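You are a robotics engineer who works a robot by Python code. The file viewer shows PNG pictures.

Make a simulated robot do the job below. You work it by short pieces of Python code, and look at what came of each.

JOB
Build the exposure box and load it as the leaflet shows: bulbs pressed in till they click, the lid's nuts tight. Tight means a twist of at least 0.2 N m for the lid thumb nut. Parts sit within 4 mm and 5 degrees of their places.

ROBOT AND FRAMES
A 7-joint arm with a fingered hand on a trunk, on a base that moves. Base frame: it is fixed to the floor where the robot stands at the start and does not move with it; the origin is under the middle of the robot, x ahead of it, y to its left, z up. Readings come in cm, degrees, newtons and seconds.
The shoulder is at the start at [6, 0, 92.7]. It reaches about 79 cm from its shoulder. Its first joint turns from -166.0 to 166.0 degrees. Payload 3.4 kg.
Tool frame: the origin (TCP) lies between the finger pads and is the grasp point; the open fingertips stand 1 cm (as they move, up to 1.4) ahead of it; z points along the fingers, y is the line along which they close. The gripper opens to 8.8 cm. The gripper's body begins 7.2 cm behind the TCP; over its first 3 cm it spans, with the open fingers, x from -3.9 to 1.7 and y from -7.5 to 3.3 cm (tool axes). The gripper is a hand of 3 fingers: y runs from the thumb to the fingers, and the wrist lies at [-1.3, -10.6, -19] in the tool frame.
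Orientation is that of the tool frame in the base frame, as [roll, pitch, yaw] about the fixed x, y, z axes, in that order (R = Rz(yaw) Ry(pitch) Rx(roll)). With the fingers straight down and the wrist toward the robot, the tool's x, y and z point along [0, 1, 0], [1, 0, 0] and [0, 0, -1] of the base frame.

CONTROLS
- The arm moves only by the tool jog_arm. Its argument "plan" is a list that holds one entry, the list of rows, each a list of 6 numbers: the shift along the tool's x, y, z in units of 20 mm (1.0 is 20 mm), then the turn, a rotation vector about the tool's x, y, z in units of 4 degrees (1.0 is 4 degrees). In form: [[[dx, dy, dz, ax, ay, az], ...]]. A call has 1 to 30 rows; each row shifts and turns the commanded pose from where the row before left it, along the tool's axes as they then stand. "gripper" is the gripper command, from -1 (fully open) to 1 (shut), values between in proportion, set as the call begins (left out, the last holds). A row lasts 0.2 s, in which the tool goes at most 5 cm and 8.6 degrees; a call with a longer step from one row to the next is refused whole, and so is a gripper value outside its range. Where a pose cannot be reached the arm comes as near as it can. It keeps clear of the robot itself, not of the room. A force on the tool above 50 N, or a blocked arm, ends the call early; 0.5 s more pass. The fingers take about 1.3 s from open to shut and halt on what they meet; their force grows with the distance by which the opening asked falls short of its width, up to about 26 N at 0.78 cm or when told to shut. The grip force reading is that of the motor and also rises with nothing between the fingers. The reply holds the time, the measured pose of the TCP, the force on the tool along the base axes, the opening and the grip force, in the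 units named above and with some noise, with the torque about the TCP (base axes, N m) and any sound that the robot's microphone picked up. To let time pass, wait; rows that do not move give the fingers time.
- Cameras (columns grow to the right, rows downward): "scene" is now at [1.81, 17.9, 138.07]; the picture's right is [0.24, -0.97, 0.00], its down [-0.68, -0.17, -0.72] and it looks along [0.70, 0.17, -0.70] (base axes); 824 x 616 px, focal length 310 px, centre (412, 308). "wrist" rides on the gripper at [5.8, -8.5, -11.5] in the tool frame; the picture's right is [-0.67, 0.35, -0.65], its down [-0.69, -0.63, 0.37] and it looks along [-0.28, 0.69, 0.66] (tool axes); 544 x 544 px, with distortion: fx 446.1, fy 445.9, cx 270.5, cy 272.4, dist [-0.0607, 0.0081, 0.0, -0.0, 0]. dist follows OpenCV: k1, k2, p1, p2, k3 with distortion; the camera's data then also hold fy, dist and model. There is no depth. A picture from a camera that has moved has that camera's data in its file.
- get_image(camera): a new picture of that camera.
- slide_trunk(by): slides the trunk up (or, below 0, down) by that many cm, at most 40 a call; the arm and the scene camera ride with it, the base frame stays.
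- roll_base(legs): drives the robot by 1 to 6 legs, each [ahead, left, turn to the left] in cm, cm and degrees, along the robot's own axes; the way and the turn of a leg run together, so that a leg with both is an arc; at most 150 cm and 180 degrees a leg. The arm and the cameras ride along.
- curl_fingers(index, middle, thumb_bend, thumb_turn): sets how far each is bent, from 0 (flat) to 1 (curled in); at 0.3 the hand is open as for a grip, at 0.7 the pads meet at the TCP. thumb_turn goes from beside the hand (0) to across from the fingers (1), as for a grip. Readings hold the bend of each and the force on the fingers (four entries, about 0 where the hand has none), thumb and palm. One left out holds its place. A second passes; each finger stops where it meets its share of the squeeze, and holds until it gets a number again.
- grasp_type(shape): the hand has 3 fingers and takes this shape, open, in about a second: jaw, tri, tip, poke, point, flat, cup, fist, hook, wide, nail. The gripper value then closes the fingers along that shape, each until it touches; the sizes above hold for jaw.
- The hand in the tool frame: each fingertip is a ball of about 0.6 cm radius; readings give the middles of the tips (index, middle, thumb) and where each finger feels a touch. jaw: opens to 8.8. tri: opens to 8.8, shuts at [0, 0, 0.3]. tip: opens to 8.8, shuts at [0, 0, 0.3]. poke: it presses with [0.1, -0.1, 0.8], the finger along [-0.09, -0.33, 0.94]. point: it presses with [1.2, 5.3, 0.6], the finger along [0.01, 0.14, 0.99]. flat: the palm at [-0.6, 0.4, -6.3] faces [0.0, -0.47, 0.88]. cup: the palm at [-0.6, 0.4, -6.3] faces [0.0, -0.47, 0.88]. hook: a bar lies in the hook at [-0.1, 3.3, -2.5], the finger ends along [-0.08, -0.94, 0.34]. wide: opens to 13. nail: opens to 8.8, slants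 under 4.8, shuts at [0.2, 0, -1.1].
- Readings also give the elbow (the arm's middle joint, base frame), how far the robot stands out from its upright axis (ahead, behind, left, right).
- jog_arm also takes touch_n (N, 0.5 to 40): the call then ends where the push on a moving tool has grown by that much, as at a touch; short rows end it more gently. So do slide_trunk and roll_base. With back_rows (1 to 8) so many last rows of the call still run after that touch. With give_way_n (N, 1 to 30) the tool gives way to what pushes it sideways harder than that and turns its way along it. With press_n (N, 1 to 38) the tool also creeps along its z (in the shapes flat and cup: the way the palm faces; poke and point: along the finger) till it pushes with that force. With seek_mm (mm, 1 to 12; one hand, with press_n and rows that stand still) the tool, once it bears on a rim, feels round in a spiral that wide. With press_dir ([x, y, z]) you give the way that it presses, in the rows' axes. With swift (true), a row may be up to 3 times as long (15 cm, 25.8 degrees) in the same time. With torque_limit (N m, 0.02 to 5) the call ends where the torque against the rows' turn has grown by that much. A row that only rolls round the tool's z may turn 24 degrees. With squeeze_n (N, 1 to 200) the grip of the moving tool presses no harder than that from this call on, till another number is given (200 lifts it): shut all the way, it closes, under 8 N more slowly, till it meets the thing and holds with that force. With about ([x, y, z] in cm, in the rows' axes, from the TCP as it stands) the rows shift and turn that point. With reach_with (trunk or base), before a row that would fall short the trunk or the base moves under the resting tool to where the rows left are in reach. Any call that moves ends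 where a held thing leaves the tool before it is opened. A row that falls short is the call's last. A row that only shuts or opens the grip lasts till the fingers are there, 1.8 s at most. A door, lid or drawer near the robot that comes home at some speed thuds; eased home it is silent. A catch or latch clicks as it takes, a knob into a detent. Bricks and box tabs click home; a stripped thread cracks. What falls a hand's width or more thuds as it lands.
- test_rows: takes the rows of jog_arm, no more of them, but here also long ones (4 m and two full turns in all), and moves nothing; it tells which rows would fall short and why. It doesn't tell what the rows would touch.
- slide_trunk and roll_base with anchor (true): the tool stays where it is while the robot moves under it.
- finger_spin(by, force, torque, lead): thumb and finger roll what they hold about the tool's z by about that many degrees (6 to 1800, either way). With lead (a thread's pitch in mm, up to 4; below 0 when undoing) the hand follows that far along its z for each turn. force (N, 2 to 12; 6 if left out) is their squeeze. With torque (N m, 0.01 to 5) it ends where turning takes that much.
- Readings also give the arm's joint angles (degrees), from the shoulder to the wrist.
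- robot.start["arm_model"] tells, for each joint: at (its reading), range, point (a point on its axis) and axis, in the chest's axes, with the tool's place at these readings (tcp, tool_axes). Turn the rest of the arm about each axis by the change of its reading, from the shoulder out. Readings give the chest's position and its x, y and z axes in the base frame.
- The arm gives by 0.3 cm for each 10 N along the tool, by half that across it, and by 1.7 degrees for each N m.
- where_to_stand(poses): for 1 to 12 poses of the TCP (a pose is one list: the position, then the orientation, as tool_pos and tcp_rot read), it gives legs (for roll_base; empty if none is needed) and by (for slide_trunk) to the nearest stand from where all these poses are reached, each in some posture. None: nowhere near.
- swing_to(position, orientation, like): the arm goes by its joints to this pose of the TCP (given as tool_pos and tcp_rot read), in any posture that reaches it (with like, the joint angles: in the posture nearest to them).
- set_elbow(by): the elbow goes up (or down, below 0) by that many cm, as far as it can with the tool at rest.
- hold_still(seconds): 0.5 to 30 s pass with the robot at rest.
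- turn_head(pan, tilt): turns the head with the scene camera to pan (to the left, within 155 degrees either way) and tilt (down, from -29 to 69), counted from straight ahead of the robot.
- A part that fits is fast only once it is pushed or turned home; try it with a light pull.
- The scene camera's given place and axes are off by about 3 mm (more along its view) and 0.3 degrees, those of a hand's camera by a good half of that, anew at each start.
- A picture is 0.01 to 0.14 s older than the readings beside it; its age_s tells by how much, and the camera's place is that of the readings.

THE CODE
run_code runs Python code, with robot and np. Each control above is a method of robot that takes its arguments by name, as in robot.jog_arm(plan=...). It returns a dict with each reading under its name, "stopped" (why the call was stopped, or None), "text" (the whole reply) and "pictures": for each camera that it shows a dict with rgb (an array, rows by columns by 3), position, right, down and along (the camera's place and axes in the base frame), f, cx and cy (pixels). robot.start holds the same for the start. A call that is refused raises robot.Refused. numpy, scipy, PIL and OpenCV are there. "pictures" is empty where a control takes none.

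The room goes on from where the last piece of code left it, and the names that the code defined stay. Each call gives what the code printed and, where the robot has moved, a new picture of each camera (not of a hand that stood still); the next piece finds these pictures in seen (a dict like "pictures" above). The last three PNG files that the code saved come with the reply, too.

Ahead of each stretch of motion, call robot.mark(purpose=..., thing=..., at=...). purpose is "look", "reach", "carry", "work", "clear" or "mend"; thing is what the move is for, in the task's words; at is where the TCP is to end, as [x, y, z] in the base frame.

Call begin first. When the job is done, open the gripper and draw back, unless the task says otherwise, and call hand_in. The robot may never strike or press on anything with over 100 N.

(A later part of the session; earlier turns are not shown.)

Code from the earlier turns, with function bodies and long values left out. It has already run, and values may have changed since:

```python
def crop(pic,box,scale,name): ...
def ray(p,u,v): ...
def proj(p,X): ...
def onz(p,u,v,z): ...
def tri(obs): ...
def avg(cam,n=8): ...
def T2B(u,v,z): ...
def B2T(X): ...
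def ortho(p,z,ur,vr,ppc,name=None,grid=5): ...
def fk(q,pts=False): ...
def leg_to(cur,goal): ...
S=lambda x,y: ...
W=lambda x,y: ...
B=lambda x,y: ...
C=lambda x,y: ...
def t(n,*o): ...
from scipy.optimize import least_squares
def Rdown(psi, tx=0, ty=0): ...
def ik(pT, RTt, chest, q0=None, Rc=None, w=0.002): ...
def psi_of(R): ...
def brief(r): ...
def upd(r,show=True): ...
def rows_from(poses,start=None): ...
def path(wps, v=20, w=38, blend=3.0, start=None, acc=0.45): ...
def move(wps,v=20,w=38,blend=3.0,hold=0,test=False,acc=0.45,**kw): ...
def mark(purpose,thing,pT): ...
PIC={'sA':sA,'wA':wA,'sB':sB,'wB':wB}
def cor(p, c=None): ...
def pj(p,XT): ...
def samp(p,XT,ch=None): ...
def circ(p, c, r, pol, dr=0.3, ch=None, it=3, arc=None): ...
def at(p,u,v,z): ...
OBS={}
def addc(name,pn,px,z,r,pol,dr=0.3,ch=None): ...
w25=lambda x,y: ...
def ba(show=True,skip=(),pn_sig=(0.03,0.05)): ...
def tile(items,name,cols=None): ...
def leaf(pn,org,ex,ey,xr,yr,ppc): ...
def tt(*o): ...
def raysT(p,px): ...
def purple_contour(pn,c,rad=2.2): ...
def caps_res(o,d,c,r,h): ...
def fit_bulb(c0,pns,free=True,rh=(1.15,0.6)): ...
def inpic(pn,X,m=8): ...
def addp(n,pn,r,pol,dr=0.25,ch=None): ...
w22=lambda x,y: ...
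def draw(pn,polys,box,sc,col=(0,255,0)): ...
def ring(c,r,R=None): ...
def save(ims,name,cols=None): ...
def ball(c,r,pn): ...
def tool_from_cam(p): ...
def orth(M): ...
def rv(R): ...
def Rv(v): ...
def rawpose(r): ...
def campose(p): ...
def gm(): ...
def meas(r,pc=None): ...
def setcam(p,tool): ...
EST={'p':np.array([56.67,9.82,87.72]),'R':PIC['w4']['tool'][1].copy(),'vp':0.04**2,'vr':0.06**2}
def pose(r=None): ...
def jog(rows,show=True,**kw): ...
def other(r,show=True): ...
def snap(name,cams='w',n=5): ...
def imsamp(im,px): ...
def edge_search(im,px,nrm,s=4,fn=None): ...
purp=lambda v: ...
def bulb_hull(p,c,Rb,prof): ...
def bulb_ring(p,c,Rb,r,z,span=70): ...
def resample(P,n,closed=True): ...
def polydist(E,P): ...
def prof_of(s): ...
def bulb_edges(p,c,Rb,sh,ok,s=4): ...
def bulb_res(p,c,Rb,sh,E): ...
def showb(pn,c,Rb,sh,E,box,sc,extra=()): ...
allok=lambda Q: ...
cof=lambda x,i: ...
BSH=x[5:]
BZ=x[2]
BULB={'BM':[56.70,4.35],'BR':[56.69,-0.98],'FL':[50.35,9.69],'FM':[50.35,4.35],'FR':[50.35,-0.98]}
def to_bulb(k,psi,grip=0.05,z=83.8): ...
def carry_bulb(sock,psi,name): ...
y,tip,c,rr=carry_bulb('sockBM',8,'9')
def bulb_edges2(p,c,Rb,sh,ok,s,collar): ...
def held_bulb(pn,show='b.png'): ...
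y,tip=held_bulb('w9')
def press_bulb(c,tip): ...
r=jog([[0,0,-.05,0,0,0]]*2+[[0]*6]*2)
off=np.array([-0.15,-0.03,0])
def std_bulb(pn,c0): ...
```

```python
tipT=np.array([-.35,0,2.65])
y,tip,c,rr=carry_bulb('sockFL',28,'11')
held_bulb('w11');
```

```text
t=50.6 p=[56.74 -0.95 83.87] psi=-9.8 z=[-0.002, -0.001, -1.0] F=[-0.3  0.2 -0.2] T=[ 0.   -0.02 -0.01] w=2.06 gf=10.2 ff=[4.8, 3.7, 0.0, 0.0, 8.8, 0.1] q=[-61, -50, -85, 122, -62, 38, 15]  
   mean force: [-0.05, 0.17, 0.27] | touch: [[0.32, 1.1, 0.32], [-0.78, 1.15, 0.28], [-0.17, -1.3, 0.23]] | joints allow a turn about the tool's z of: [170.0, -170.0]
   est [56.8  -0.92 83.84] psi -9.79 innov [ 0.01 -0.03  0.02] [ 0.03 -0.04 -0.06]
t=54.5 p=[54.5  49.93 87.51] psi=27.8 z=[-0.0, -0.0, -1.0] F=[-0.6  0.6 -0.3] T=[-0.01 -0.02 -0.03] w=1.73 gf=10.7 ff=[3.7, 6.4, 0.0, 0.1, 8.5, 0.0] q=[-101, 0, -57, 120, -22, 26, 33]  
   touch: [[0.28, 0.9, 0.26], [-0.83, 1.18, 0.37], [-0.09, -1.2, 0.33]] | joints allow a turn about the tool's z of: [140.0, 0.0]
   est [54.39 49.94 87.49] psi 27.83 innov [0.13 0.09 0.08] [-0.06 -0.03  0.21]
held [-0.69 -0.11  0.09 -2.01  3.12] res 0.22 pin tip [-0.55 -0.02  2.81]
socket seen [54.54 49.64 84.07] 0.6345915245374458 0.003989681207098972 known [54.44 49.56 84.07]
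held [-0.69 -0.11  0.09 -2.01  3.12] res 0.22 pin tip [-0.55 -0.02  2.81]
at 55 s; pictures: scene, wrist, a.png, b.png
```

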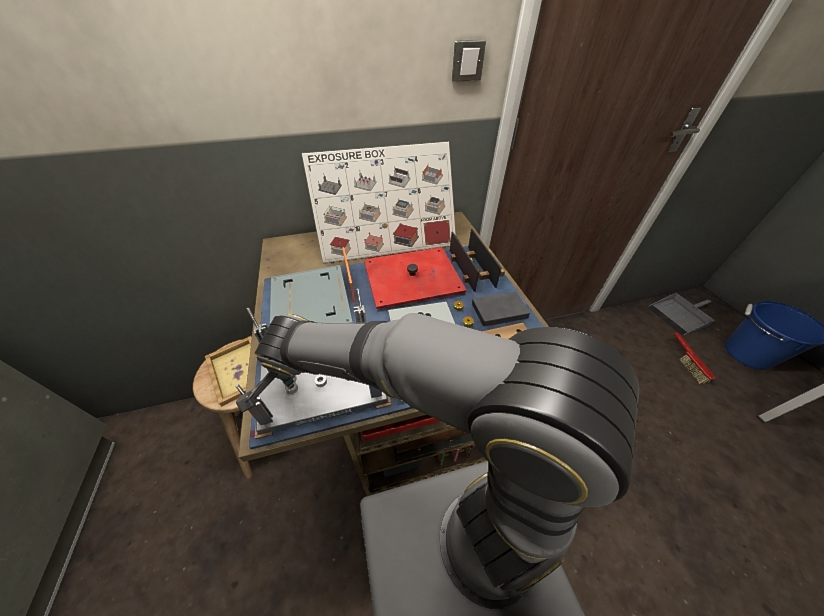

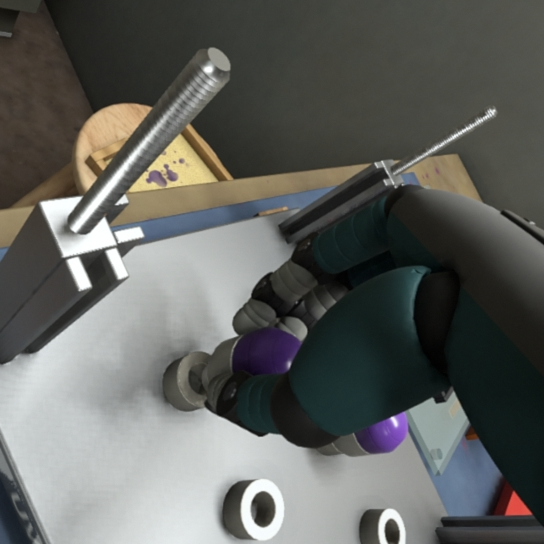

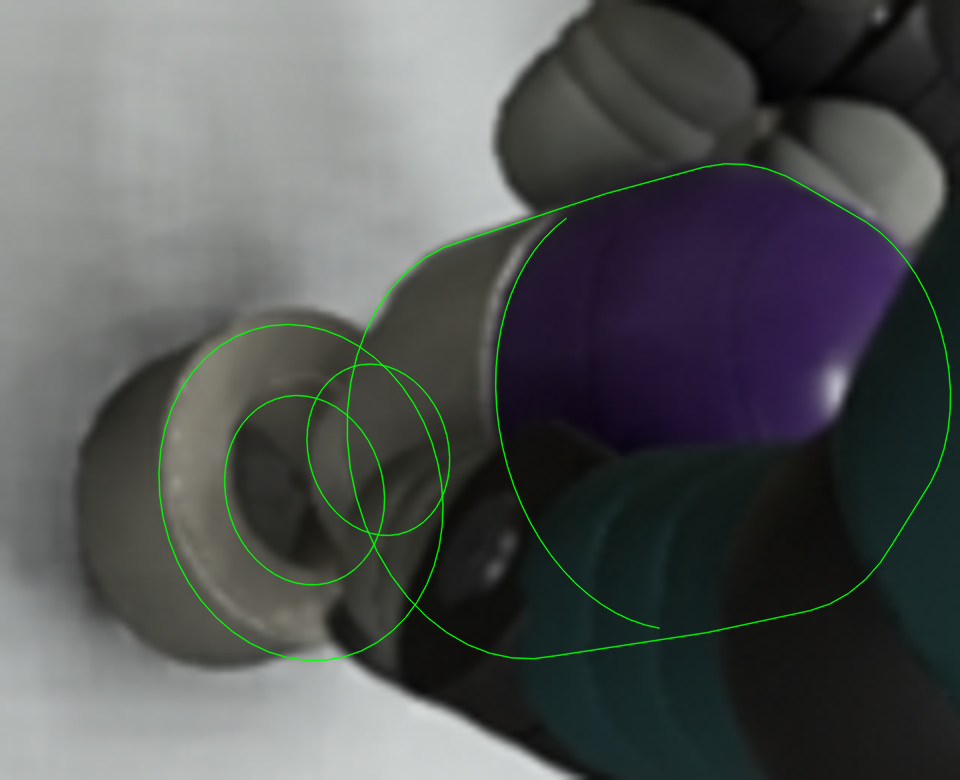

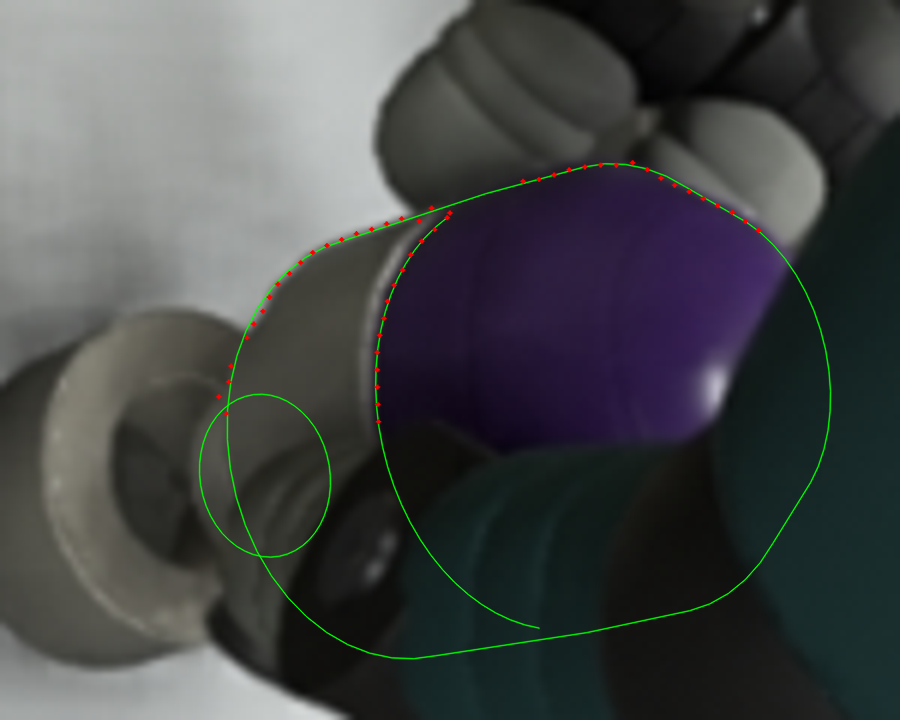

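```python
def press_bulb(c,tip):
    p,R=pose();g=np.r_[c[:2],84.2]-R@(np.array(tip)+[0.03,0,0])
    mark('work','bulb',g-[0,0,1.4]);move([(g,R)],v=5,show=False)
    r=jog([[0]*6]*8,press_n=14)
    if 'snap' not in r['text'] and 'click' not in r['text']: print('NO CLICK');return False
    d=0.92
    r=jog([[0,0,-d/2/4,0,0,0]]*4+[[0]*6]*2);ok=r['contact_force'][2]<-1.5
    if ok: EST['p'][2]+=0.15
    return ok
def to_bulb(k,psi,grip=0.15,z=83.8):
    p,R0=pose();R=Rdown(psi);g=np.r_[BULB[k],z]-R@off
    mark('clear','bulb',p+[0,0,5])
    jog([[0]*6]*2,gripper=grip,show=False)
    mark('reach','bulb',g)
    ps0=psi_of(R0);f=lambda a:Rdown(ps0+(psi-ps0)*a)
    return move([(np.r_[p[:2],91.3],f(0)),([57.8,min(p[1]-3,35),91.8],f(.3)),([56,22,92],f(.65)),(np.r_[g[:2]+[.3,0],91],R),(g+[0,0,3],R),(g,R)],v=22,w=40,blend=3.5)
BULB.update(FL=[50.33,9.66],FM=[50.33,4.28],FR=[50.33,-1.1])
if press_bulb(c,tip):
    to_bulb('FL',-88);snap('12','ws');y=std_bulb('w12',np.r_[BULB['FL'],BZ])
```

```text
t=57.1 p=[54.29 50.23 85.74] psi=28.0 z=[0.006, 0.003, -1.0] F=[-5.3  2.1 13.2] T=[-0.01 -0.01  0.  ] w=1.89 gf=14.7 ff=[6.8, 8.8, 0.1, 0.1, 15.7, 0.0] q=[-100, 4, -56, 121, -18, 22, 31]  
   mean force: [-2.29, 0.67, 7.32] | touch: [[0.29, 0.8, 0.16], [-0.89, 1.2, 0.17], [-0.13, -1.3, 0.22]] | joints allow a turn about the tool's z of: [150.0, 0.0] | heard: snap
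   est [54.32 50.28 85.69] psi 27.96 innov [ 0.02  0.2  -1.31] [-0.3   0.03 -0.13]
t=58.4 p=[54.32 50.08 85.95] psi=27.9 z=[0.002, -0.003, -1.0] F=[-2.5  3.6 -4.8] T=[ 0.04 -0.03 -0.01] w=1.78 gf=14.8 ff=[6.5, 7.8, 0.0, 0.1, 13.0, 0.1] q=[-100, 2, -56, 121, -20, 23, 32]  
   mean force: [-3.4, 2.31, -4.67] | touch: [[0.26, 0.89, 0.32], [-0.94, 1.18, 0.27], [-0.06, -1.1, 0.14]] | joints allow a turn about the tool's z of: [140.0, 0.0]
   est [54.29 50.19 85.92] psi 27.90 innov [-0.03 -0.08 -0.69] [ 0.33 -0.11  0.05]
t=65.1 p=[50.61  9.71 83.91] psi=-88.1 z=[-0.0, 0.002, -1.0] F=[-0.2  0.5 -0.3] T=[-0.01  0.02  0.  ] w=3.83 gf=0.0 ff=[0.0, 0.1, 0.1, 0.0, 0.0, 0.0] q=[-55, -14, -54, 135, -55, 66, 119]  
   joints allow a turn about the tool's z of: [150.0, -30.0]
   est [50.59  9.64 83.88] psi -88.11 innov [0.12 0.   0.1 ] [ 0.1  -0.01  0.13]
bulb at [50.45  9.74] in tool [-0.14 -0.11 -0.03] res 0.14
at 65 s; pictures: scene, wrist, a.png
```

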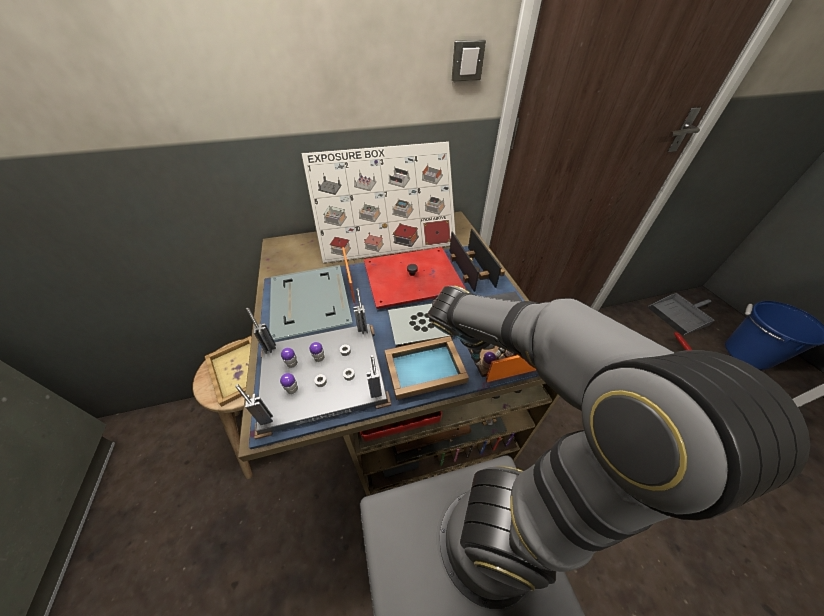

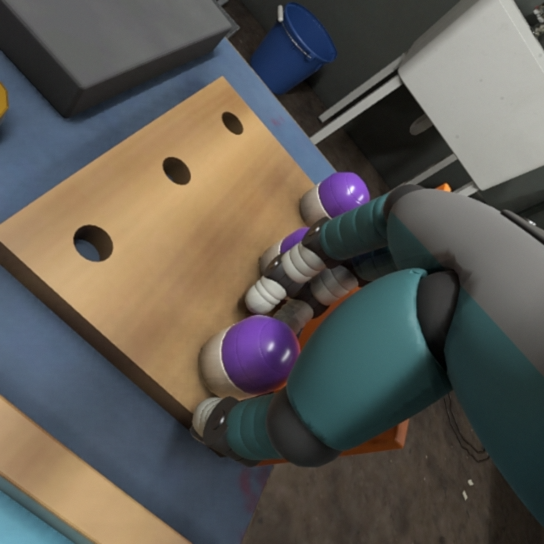

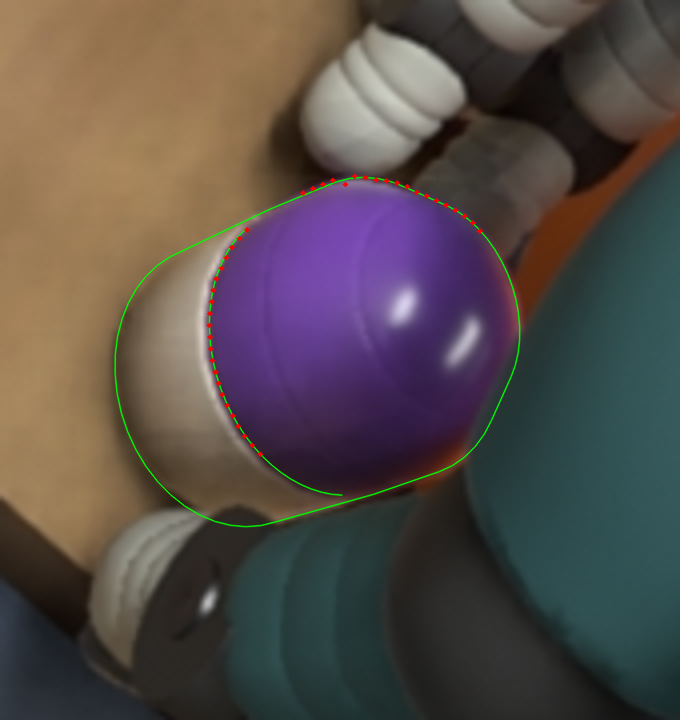

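```python
for n,d in {'trayBL':dict(w8=(105.5,290),w12=(93,243)),'trayBM':dict(w10=(100,290),w12=(176.5,170.5))}.items():
    for pn,px in d.items(): addc(n,pn,np.array(px,float),82.2,.64,1,.25)
OBS[('rodFL','w11')]=np.array([217.5,59.5]);OBS[('rodBL','w11')]=np.array([492.5,111.]);OBS[('rodFL','sB')]=np.array(B(44,876)[1:])
addp('sockFM','w11',.62,1);del OBS[('sockFL','w9')]
for pn,n,px in [('w8','nut1',(224,107.5)),('w8','nut2',(189.5,182.5)),('w10','nut1',(131,26.5)),('w10','nut2',(72,90.5)),('w4','nut1',(237.5,200)),('w4','nut2',(219.5,278))]: addc(n,pn,np.array(px,float),82.3,.3,1,.15,ch=[1,1,0])
addp('lidFR','w8',.33,1,ch=[1,0,0]);addp('lidFR','w10',.33,1,ch=[1,0,0])
ba(pn_sig=(0.06,0.1))
tipT=np.array([-.45,0,2.7])
y,tip,c,rr=carry_bulb('sockFM',8,'13')
held_bulb('w13');
```

```text
trayBL w8 [56.71  9.56 82.2 ] 0.67 0.003 [0.51 0.37]
trayBL w12 [56.74  9.68 82.2 ] 0.67 0.002 [ 0.27 -0.24]
trayBM w10 [56.63  4.12 82.2 ] 0.66 0.002 [0.62 0.31]
trayBM w12 [56.73  4.34 82.2 ] 0.66 0.004 [ 0.09 -0.12]
sockFM w11 [54.53 44.02 84.1 ] 0.63 0.002 [ 1.2  -2.61]
nut1 w8 [68.55  9.22 82.3 ] 0.31 0.01 [0.32 1.1 ]
nut2 w8 [62.91  8.91 82.3 ] 0.32 0.007 [0.13 0.25]
nut1 w10 [68.42  9.14 82.3 ] 0.31 0.009 [-0.68  0.25]
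nut2 w10 [62.81  8.83 82.3 ] 0.32 0.005 [-0.61  0.43]
nut1 w4 [68.39  9.24 82.3 ] 0.3 0.01 [-0.89 -0.56]
nut2 w4 [62.78  8.93 82.3 ] 0.32 0.009 [-0.5   0.52]
lidFR w8 [74.29  6.98 82.6 ] 0.35 0.005 [ 0.85 -0.39]
lidFR w10 [74.11  6.93 82.6 ] 0.35 0.003 [0.93 1.77]
cal {'w': array([-0.08, -0.05, -0.06, -0.11,  0.06,  0.07]), 's': array([ 0.12, -0.03,  0.11,  0.07,  0.14, -0.04])} 
sd [0.12 0.09 0.12 0.08 0.08 0.08 0.18 0.19 0.15 0.15 0.14 0.11]
sA 21 rms 0.12 max 0.50 [ 0.    0.   -0.02 -0.01 -0.    0.01]
sB 25 rms 0.13 max 0.51 [ 0.   -0.    0.02  0.01  0.02 -0.01]
w1 11 rms 0.14 max 0.33 [ 0.01 -0.02  0.02  0.03 -0.03  0.05]
w10 4 rms 0.09 max 0.19 [-0.   -0.05 -0.01  0.04 -0.02  0.  ]
w11 3 rms 0.04 max 0.08 [-0.    0.02 -0.02 -0.02  0.01  0.01]
w12 2 rms 0.03 max 0.05 [ 0.01  0.01  0.01 -0.01  0.01 -0.  ]
w2 13 rms 0.06 max 0.17 [ 0.    0.01  0.02 -0.04  0.01 -0.02]
w3 10 rms 0.22 max 0.82 [ 0.01  0.05 -0.01 -0.03  0.02  0.07]
w4 9 rms 0.11 max 0.37 [ 0.02 -0.04  0.    0.05  0.04 -0.  ]
w5 5 rms 0.08 max 0.12 [-0.07 -0.06 -0.03  0.06  0.01 -0.07]
w8 4 rms 0.09 max 0.17 [-0.    0.01  0.01 -0.02 -0.02 -0.01]
w9 1 rms 0.03 max 0.05 [ 0.01  0.05 -0.02 -0.05  0.01 -0.  ]
wA 22 rms 0.18 max 1.05 [-0.02  0.02  0.02 -0.04 -0.05  0.01]
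wB 2 rms 0.03 max 0.04 [ 0.01  0.    0.   -0.01  0.04 -0.  ]
dot0 [65.68 19.65 81.87] [0.09 0.07 0.18]
dot1 [67.47 21.24 81.89] [0.13 0.07 0.21]
dot2 [68.08 19.49 81.86] [0.1  0.07 0.18]
dot3 [67.27 17.84 81.87] [0.1  0.07 0.18]
dot4 [65.53 17.25 81.87] [0.1  0.07 0.18]
dot5 [63.88 18.05 81.87] [0.08 0.07 0.17]
dot6 [63.28 19.79 81.87] [0.08 0.07 0.17]
dot7 [64.09 21.45 81.87] [0.08 0.07 0.17]
dot8 [65.81 22.05 81.9 ] [0.12 0.07 0.2 ]
lidBL [91.28 27.99 82.62] [0.48 0.1  0.33]
lidBR [91.26  7.   82.58] [0.29 0.14 0.23]
lidFL [74.29 28.03 82.63] [0.26 0.08 0.28]
lidFR [74.26  7.05 82.6 ] [0.15 0.08 0.19]
nut1 [68.57  9.27 82.29] [0.11 0.07 0.18]
nut2 [62.95  8.96 82.28] [0.09 0.07 0.18]
rodBL [66.07 54.54 95.36] [0.11 0.07 0.17]
rodBR [66.13 33.58 95.26] [0.17 0.1  0.2 ]
rodFL [48.79 54.4  95.62] [0.23 0.17 0.25]
rodFR [49.06 33.65 95.38] [0.09 0.08 0.18]
sockBL [60.73 49.64 84.05] [0.11 0.07 0.19]
sockBM [60.72 44.05 84.07] [0.1  0.07 0.19]
sockBR [60.71 38.45 84.08] [0.08 0.07 0.17]
sockFL [54.51 49.65 84.07] [0.09 0.06 0.18]
sockFM [54.5  44.06 84.08] [0.08 0.06 0.18]
sockFR [54.5  38.46 84.08] [0.09 0.07 0.18]
trayBL [56.78  9.59 82.09] [0.06 0.07 0.2 ]
trayBM [56.77  4.21 82.1 ] [0.07 0.08 0.19]
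t=66.6 p=[50.6   9.72 83.9 ] psi=-88.0 z=[-0.0, 0.002, -1.0] F=[-0.9 -0.4  1. ] T=[-0.03 -0.01  0.  ] w=2.14 gf=10.8 ff=[3.8, 2.5, 0.0, 0.0, 6.2, 0.0] q=[-55, -14, -54, 135, -55, 66, 119]  
   mean force: [0.17, -0.25, 0.02] | touch: [[0.45, 1.06, 0.29], [-0.71, 1.06, 0.37], [-0.03, -1.37, 0.16]] | joints allow a turn about the tool's z of: [150.0, -30.0]
   est [50.59  9.64 83.89] psi -88.09 innov [0.01 0.01 0.  ] [ 0.02  0.   -0.05]
t=71.1 p=[54.24 44.41 87.46] psi=8.3 z=[-0.003, -0.002, -1.0] F=[ 1.  -0.1 -0.1] T=[-0.04  0.   -0.02] w=1.97 gf=10.1 ff=[6.2, 4.8, 0.0, 0.0, 9.5, 0.0] q=[-94, -9, -48, 126, -47, 38, 68]  
   touch: [[0.3, 1.24, 0.35], [-0.82, 1.12, 0.31], [-0.04, -1.27, 0.15]] | joints allow a turn about the tool's z of: [160.0, -150.0]
   est [54.3  44.43 87.42] psi 8.25 innov [-0.18 -0.1  -0.08] [ 0.22 -0.08 -0.29]
held [-0.17 -0.07  0.01 -1.8  -0.73] res 0.19 pin tip [-0.21  0.02  2.73]
socket seen [55.69 43.01 84.08] 1.9576613101096554 0.028726586471185353 known [54.5  44.06 84.08]
held [-0.17 -0.07  0.01 -1.8  -0.73] res 0.19 pin tip [-0.21  0.02  2.73]
at 71 s; pictures: scene, wrist, a.png, b.png
```

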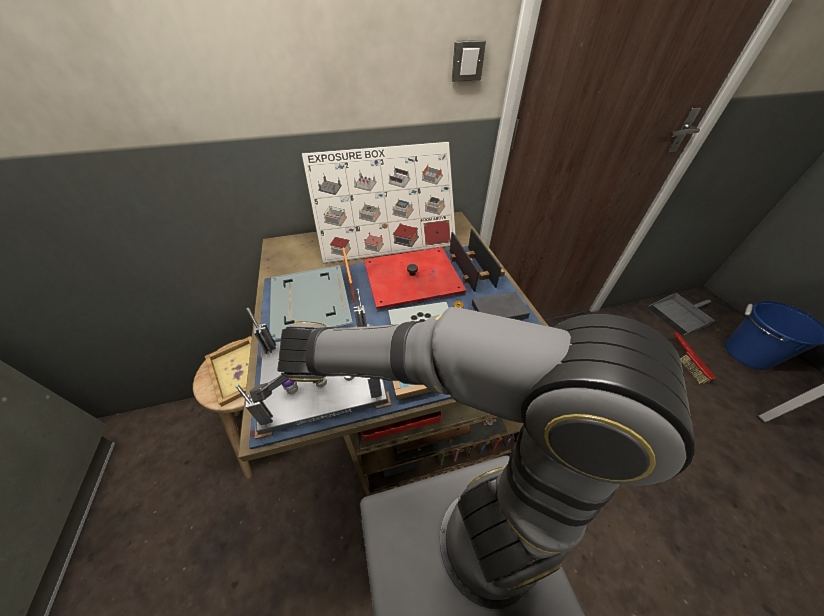

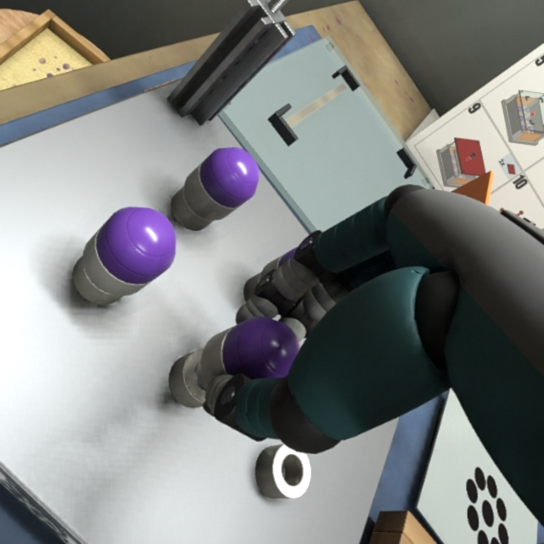

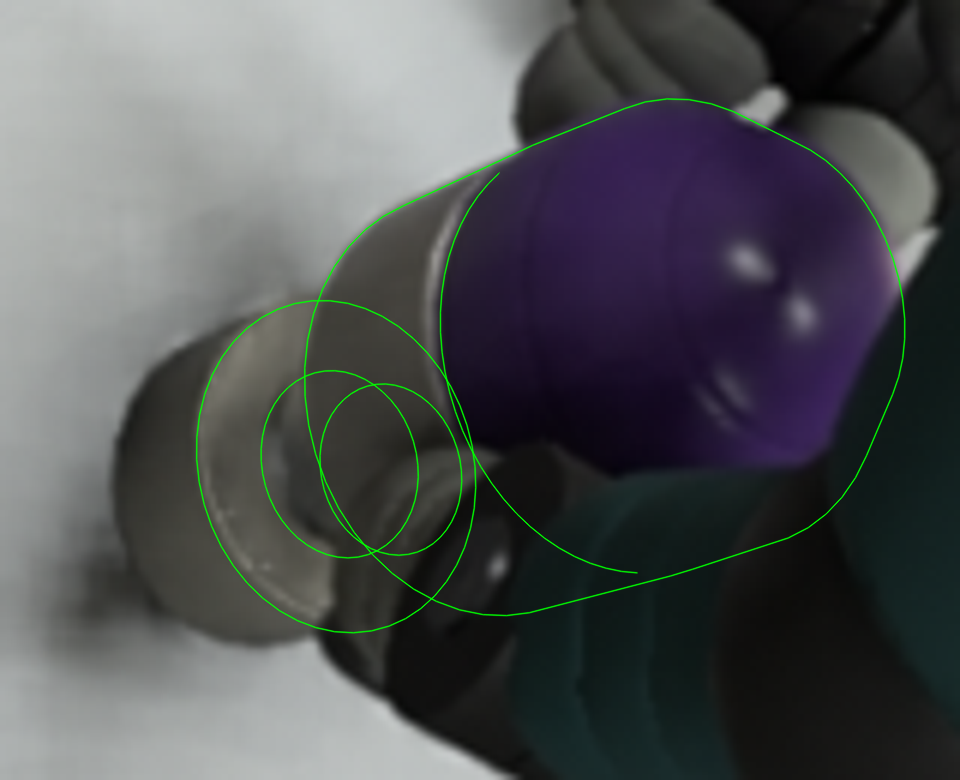

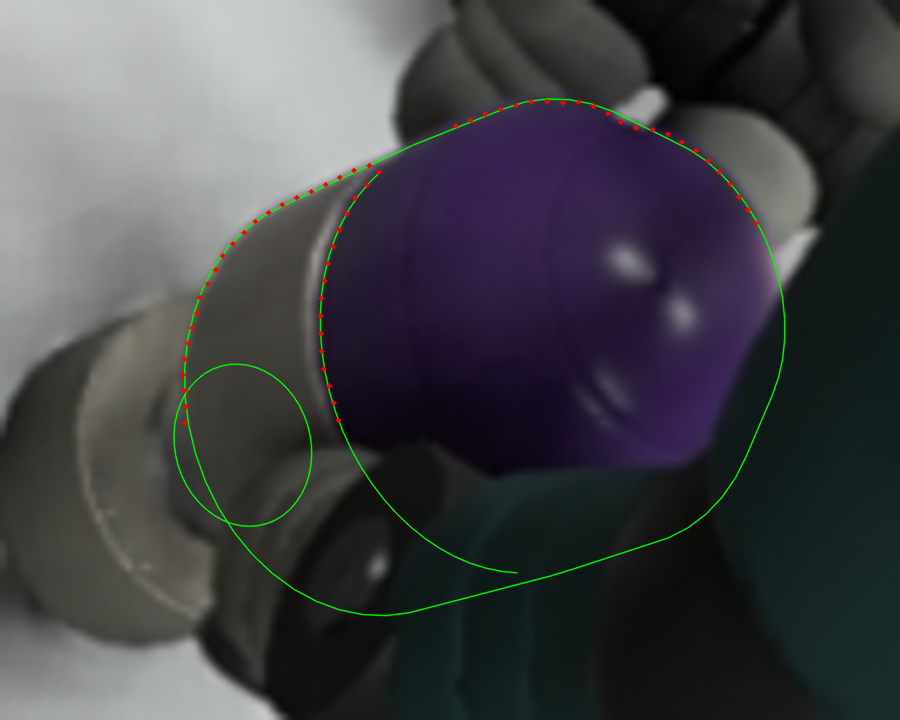

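```python
BULB.update(FM=[50.38,4.28],FR=[50.38,-1.1])
if press_bulb([54.52,44.07],tip):
    to_bulb('FM',-88);snap('14','ws');y=std_bulb('w14',np.r_[BULB['FM'],BZ])
```

```text
t=73.8 p=[54.58 44.17 85.74] psi=8.4 z=[-0.0, -0.0, -1.0] F=[ 0.5  0.2 13.4] T=[-0.01  0.02 -0.01] w=1.99 gf=14.4 ff=[9.7, 7.6, 0.1, 0.0, 15.3, 0.1] q=[-92, -6, -48, 127, -47, 34, 70]  
   mean force: [0.85, 0.63, 7.32] | touch: [[0.34, 1.04, 0.29], [-0.81, 1.1, 0.34], [-0.11, -1.32, 0.19]] | joints allow a turn about the tool's z of: [160.0, -160.0] | heard: snap
   est [54.54 44.19 85.71] psi 8.41 innov [ 0.06 -0.06 -1.25] [-0.15  0.11 -0.09]
t=75.1 p=[54.51 44.27 85.86] psi=8.4 z=[-0.005, -0.002, -1.0] F=[-0.   1.9 -5. ] T=[ 0.03 -0.04 -0.01] w=1.93 gf=15.4 ff=[8.3, 6.3, 0.1, 0.1, 12.6, 0.0] q=[-92, -6, -48, 127, -47, 34, 69]  
   mean force: [-0.05, 1.51, -4.69] | touch: [[0.33, 1.22, 0.28], [-0.8, 1.1, 0.31], [-0.12, -1.35, 0.22]] | joints allow a turn about the tool's z of: [160.0, -150.0]
   est [54.49 44.27 85.87] psi 8.41 innov [-0.05  0.08 -0.76] [ 0.25 -0.15 -0.  ]
t=81.6 p=[50.49  4.31 83.78] psi=-88.0 z=[0.002, 0.004, -1.0] F=[-0.2  0.3  0.2] T=[0.02 0.03 0.02] w=3.68 gf=0.0 ff=[0.0, 0.1, 0.0, 0.1, 0.0, 0.0] q=[-59, -19, -67, 134, -63, 65, 114]  
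   joints allow a turn about the tool's z of: [150.0, -270.0]
   est [50.51  4.3  83.8 ] psi -88.07 innov [-0.03  0.06  0.01] [0.17 0.15 0.08]
bulb at [50.56  4.21] in tool [ 0.05  0.1  -0.12] res 0.20
at 82 s; pictures: scene, wrist, a.png
```

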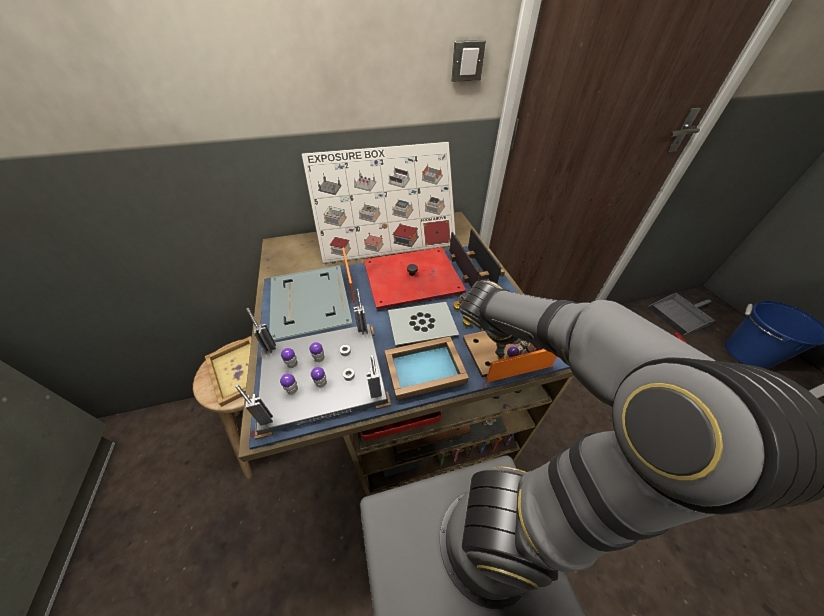

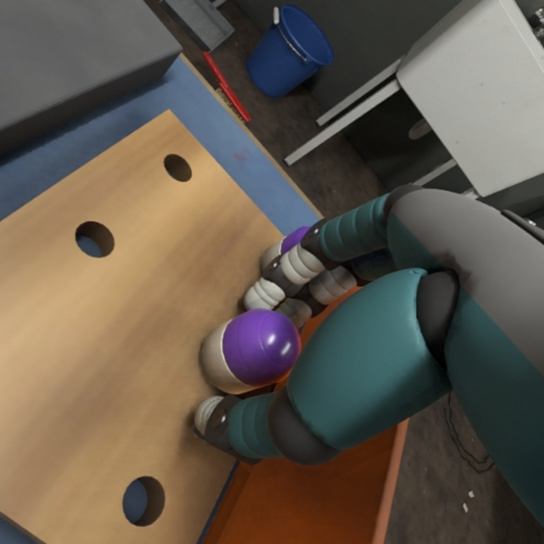

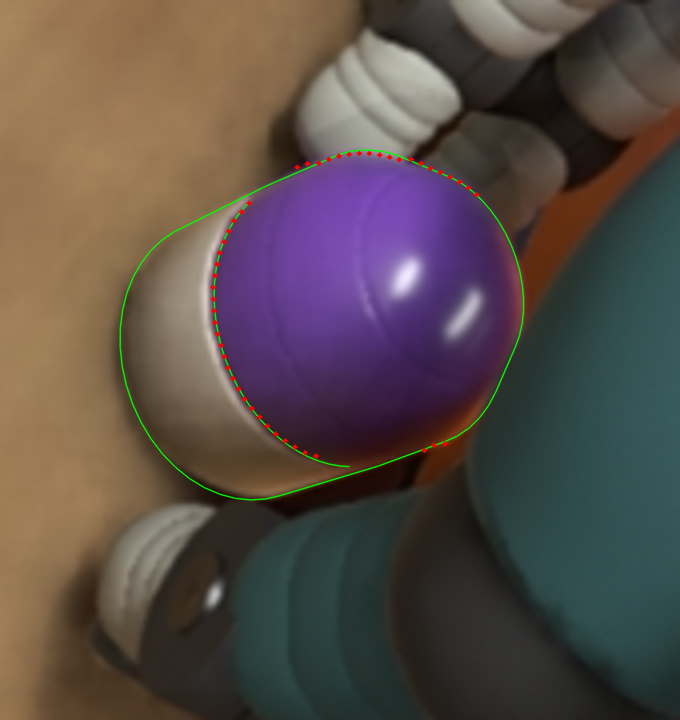

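```python
tipT=np.array([-.25,0,2.7])
y,tip,c,rr=carry_bulb('sockBR',0,'15')
held_bulb('w15');
```

```text
t=83.3 p=[50.49  4.31 83.8 ] psi=-88.0 z=[0.003, 0.004, -1.0] F=[ 0.1 -0.7  0.1] T=[-0.02 -0.04 -0.02] w=2.08 gf=11.8 ff=[6.1, 2.9, 0.0, 0.0, 8.6, 0.0] q=[-59, -19, -67, 134, -63, 65, 114]  
   mean force: [0.32, -0.55, 0.22] | touch: [[0.4, 1.29, 0.33], [-0.66, 1.27, 0.33], [-0.09, -1.27, 0.19]] | joints allow a turn about the tool's z of: [150.0, -270.0]
   est [50.51  4.31 83.81] psi -88.07 innov [0.   0.01 0.01] [0.02 0.08 0.01]
t=87.2 p=[60.69 38.36 87.56] psi=-0.0 z=[-0.0, -0.003, -1.0] F=[-0.5  0.  -0.5] T=[-0.    0.02  0.02] w=2.01 gf=14.9 ff=[8.6, 4.2, 0.0, 0.1, 12.4, 0.0] q=[-96, -2, -66, 120, -38, 33, 57]  
   touch: [[0.46, 1.23, 0.31], [-0.92, 1.15, 0.26], [-0.07, -1.19, 0.19]] | joints allow a turn about the tool's z of: [130.0, -160.0]
   est [60.7  38.44 87.48] psi -0.00 innov [-0.01 -0.32  0.01] [ 0.01 -0.18  0.  ]
held [-0.12 -0.01 -0.04 -2.96 -2.4 ] res 0.27 pin tip [-0.24  0.13  2.68]
socket seen [60.78 38.35 84.08] 0.6483847372107879 0.002896024821283168 known [60.71 38.45 84.08]
held [-0.12 -0.01 -0.04 -2.96 -2.4 ] res 0.27 pin tip [-0.24  0.13  2.68]
at 87 s; pictures: scene, wrist, a.png, b.png
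```

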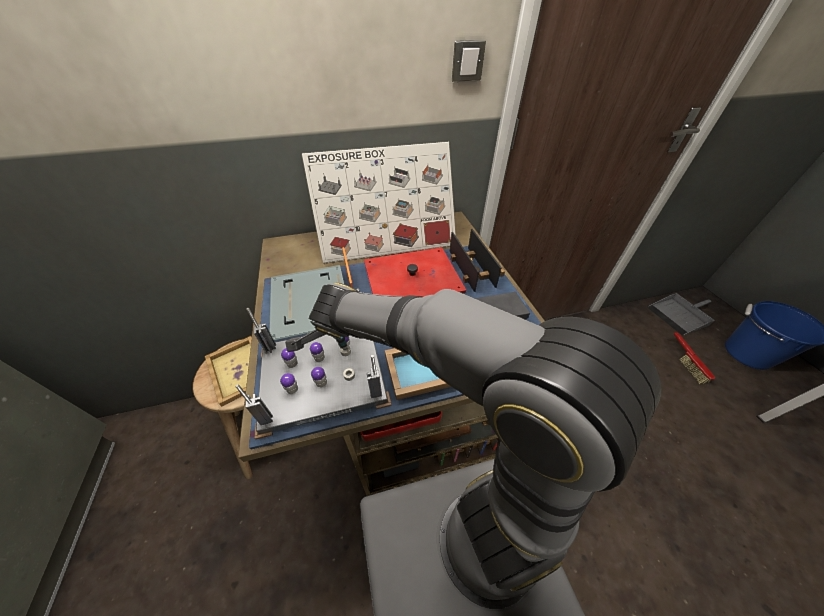

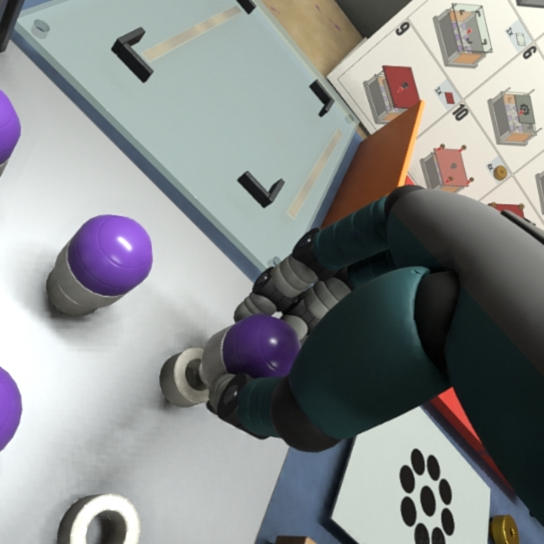

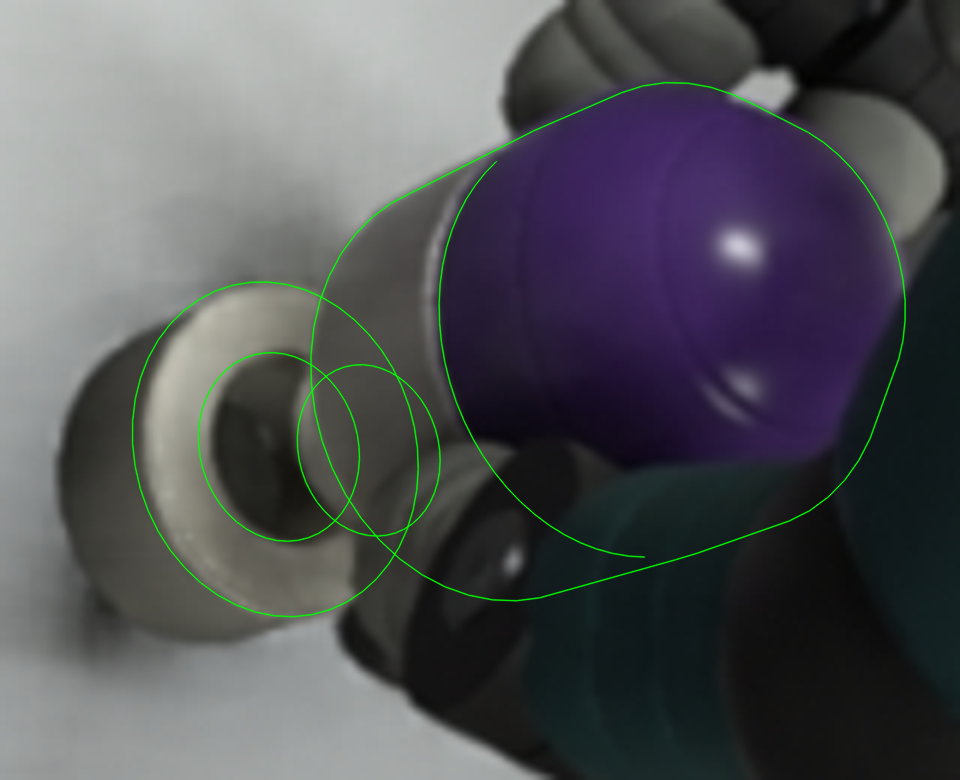

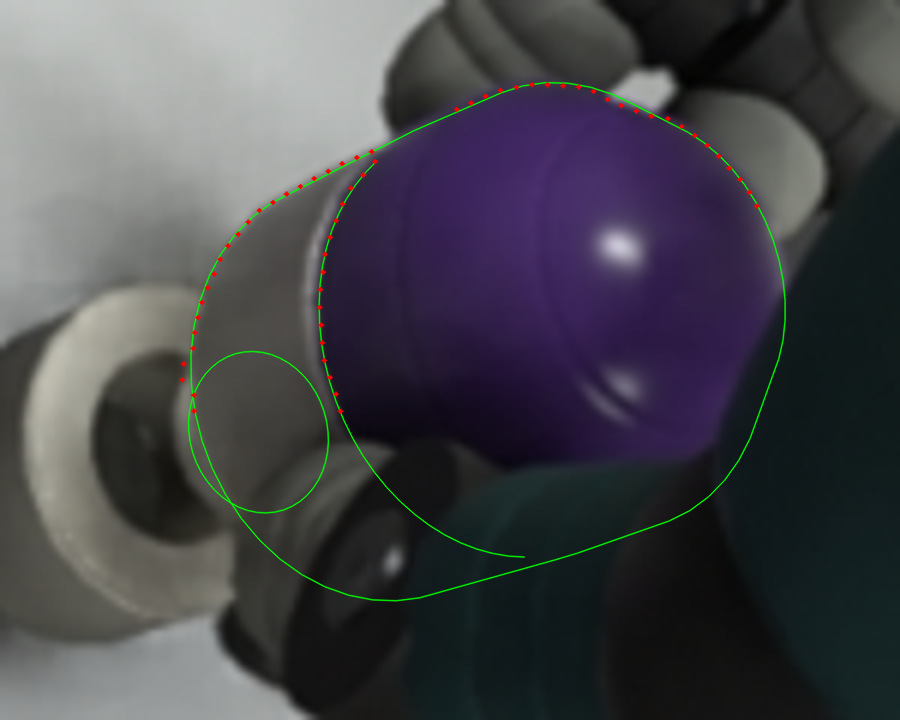

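```python
BULB.update(FR=[50.46,-1.15])
if press_bulb([60.76,38.37],[-.19,.08,2.68]):
    to_bulb('FR',-88);snap('16','ws');y=std_bulb('w16',np.r_[BULB['FR'],BZ])
```

```text
t=89.8 p=[60.75 38.76 85.61] psi=0.1 z=[0.003, -0.002, -1.0] F=[-0.4 -1.6 12.3] T=[-0.01  0.03  0.05] w=2.00 gf=15.2 ff=[11.1, 6.3, 0.0, 0.1, 14.6, 0.0] q=[-95, 3, -66, 122, -32, 28, 55]  
   mean force: [-0.48, -0.96, 7.36] | touch: [[0.21, 1.11, 0.32], [-0.8, 1.16, 0.14], [-0.12, -1.32, 0.17]] | joints allow a turn about the tool's z of: [150.0, -10.0] | heard: snap
   est [60.72 38.73 85.54] psi 0.10 innov [ 0.03  0.11 -1.31] [-0.21  0.08 -0.11]
t=91.4 p=[60.64 38.59 85.86] psi=-0.0 z=[0.0, -0.005, -1.0] F=[ 0.5 -0.7 -5.8] T=[-0.02 -0.    0.05] w=1.93 gf=15.0 ff=[9.8, 4.8, 0.1, 0.1, 11.0, 0.1] q=[-95, 2, -66, 122, -34, 29, 55]  
   mean force: [-0.38, -0.11, -5.13] | touch: [[0.27, 1.21, 0.27], [-0.65, 1.08, 0.3], [-0.1, -1.34, 0.17]] | joints allow a turn about the tool's z of: [140.0, -10.0]
   est [60.65 38.6  85.91] psi -0.01 innov [-0.07 -0.13 -0.55] [ 0.2  -0.15  0.1 ]
t=97.9 p=[50.47 -1.21 83.82] psi=-88.1 z=[-0.002, 0.007, -1.0] F=[-0.3 -0.6 -0.3] T=[-0.02 -0.   -0.03] w=3.61 gf=0.1 ff=[0.1, 0.0, 0.0, 0.0, 0.0, 0.0] q=[-65, -27, -81, 130, -72, 66, 110]  
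   joints allow a turn about the tool's z of: [100.0, -260.0]
   est [50.52 -1.25 83.78] psi -88.08 innov [-0.11 -0.09 -0.03] [ 0.42 -0.07  0.09]
bulb at [50.48 -1.16] in tool [-0.04 -0.08 -0.14] res 0.11
at 98 s; pictures: scene, wrist, a.png
```

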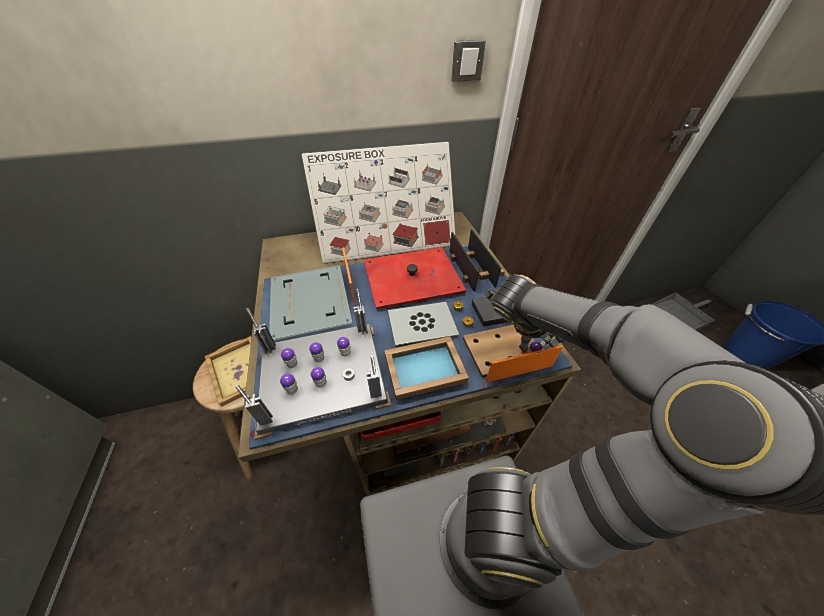

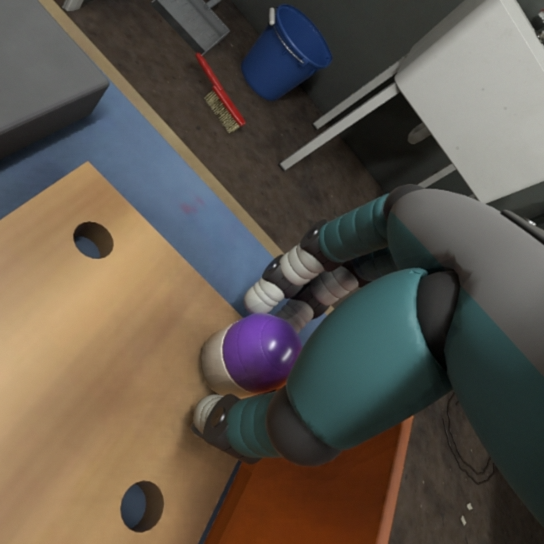

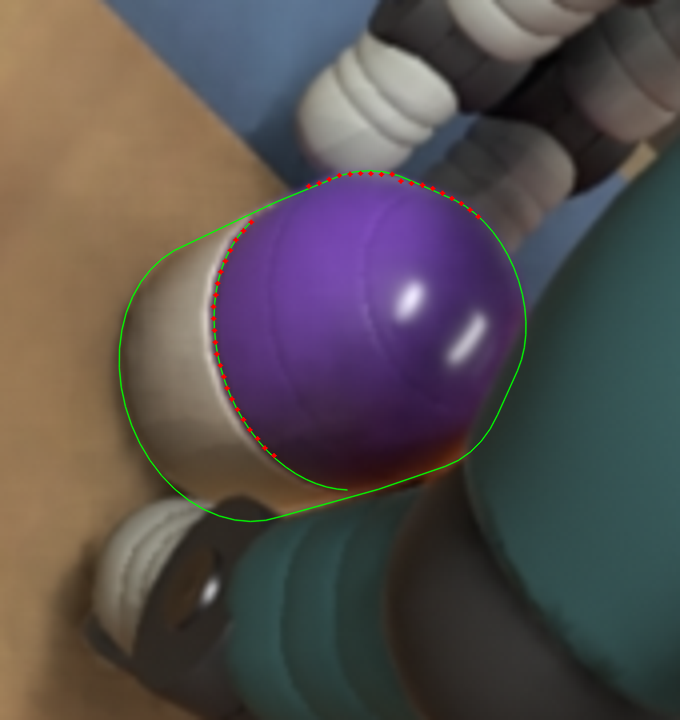

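```python
y,tip,c,rr=carry_bulb('sockFR',-45,'17')
held_bulb('w17');
```

```text
t=99.7 p=[50.47 -1.2  83.82] psi=-88.1 z=[-0.0, 0.007, -1.0] F=[ 1.1  0.2 -0.1] T=[-0.03  0.01  0.01] w=2.08 gf=12.7 ff=[6.2, 3.8, 0.1, 0.0, 9.5, 0.0] q=[-65, -27, -81, 130, -72, 66, 110]  
   mean force: [-0.04, -0.22, -0.06] | touch: [[0.34, 1.13, 0.31], [-0.81, 1.12, 0.28], [-0.06, -1.3, 0.22]] | joints allow a turn about the tool's z of: [100.0, -260.0]
   est [50.51 -1.24 83.78] psi -88.08 innov [-0.01  0.   -0.  ] [ 0.07  0.05 -0.  ]
t=103.2 p=[54.81 38.77 87.25] psi=-45.1 z=[0.002, -0.002, -1.0] F=[ 1.2 -0.3 -0.1] T=[-0.02  0.03 -0.02] w=1.85 gf=14.5 ff=[8.7, 5.6, 0.1, 0.1, 13.0, 0.0] q=[-87, 5, -44, 116, -38, 65, 106]  
   touch: [[0.33, 1.19, 0.35], [-0.85, 1.16, 0.22], [-0.04, -1.32, 0.17]] | joints allow a turn about the tool's z of: [120.0, -240.0]
   est [54.76 38.74 87.31] psi -45.11 innov [ 0.11  0.13 -0.23] [-0.27 -0.04  0.14]
held [-0.15 -0.03 -0.08 -1.27 -2.64] res 0.21 pin tip [-0.28  0.03  2.63]
socket seen [54.63 38.62 84.08] 0.49708054246078176 0.019612366930794996 known [54.5  38.46 84.08]
held [-0.15 -0.03 -0.08 -1.27 -2.64] res 0.21 pin tip [-0.28  0.03  2.63]
at 103 s; pictures: scene, wrist, a.png, b.png
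```

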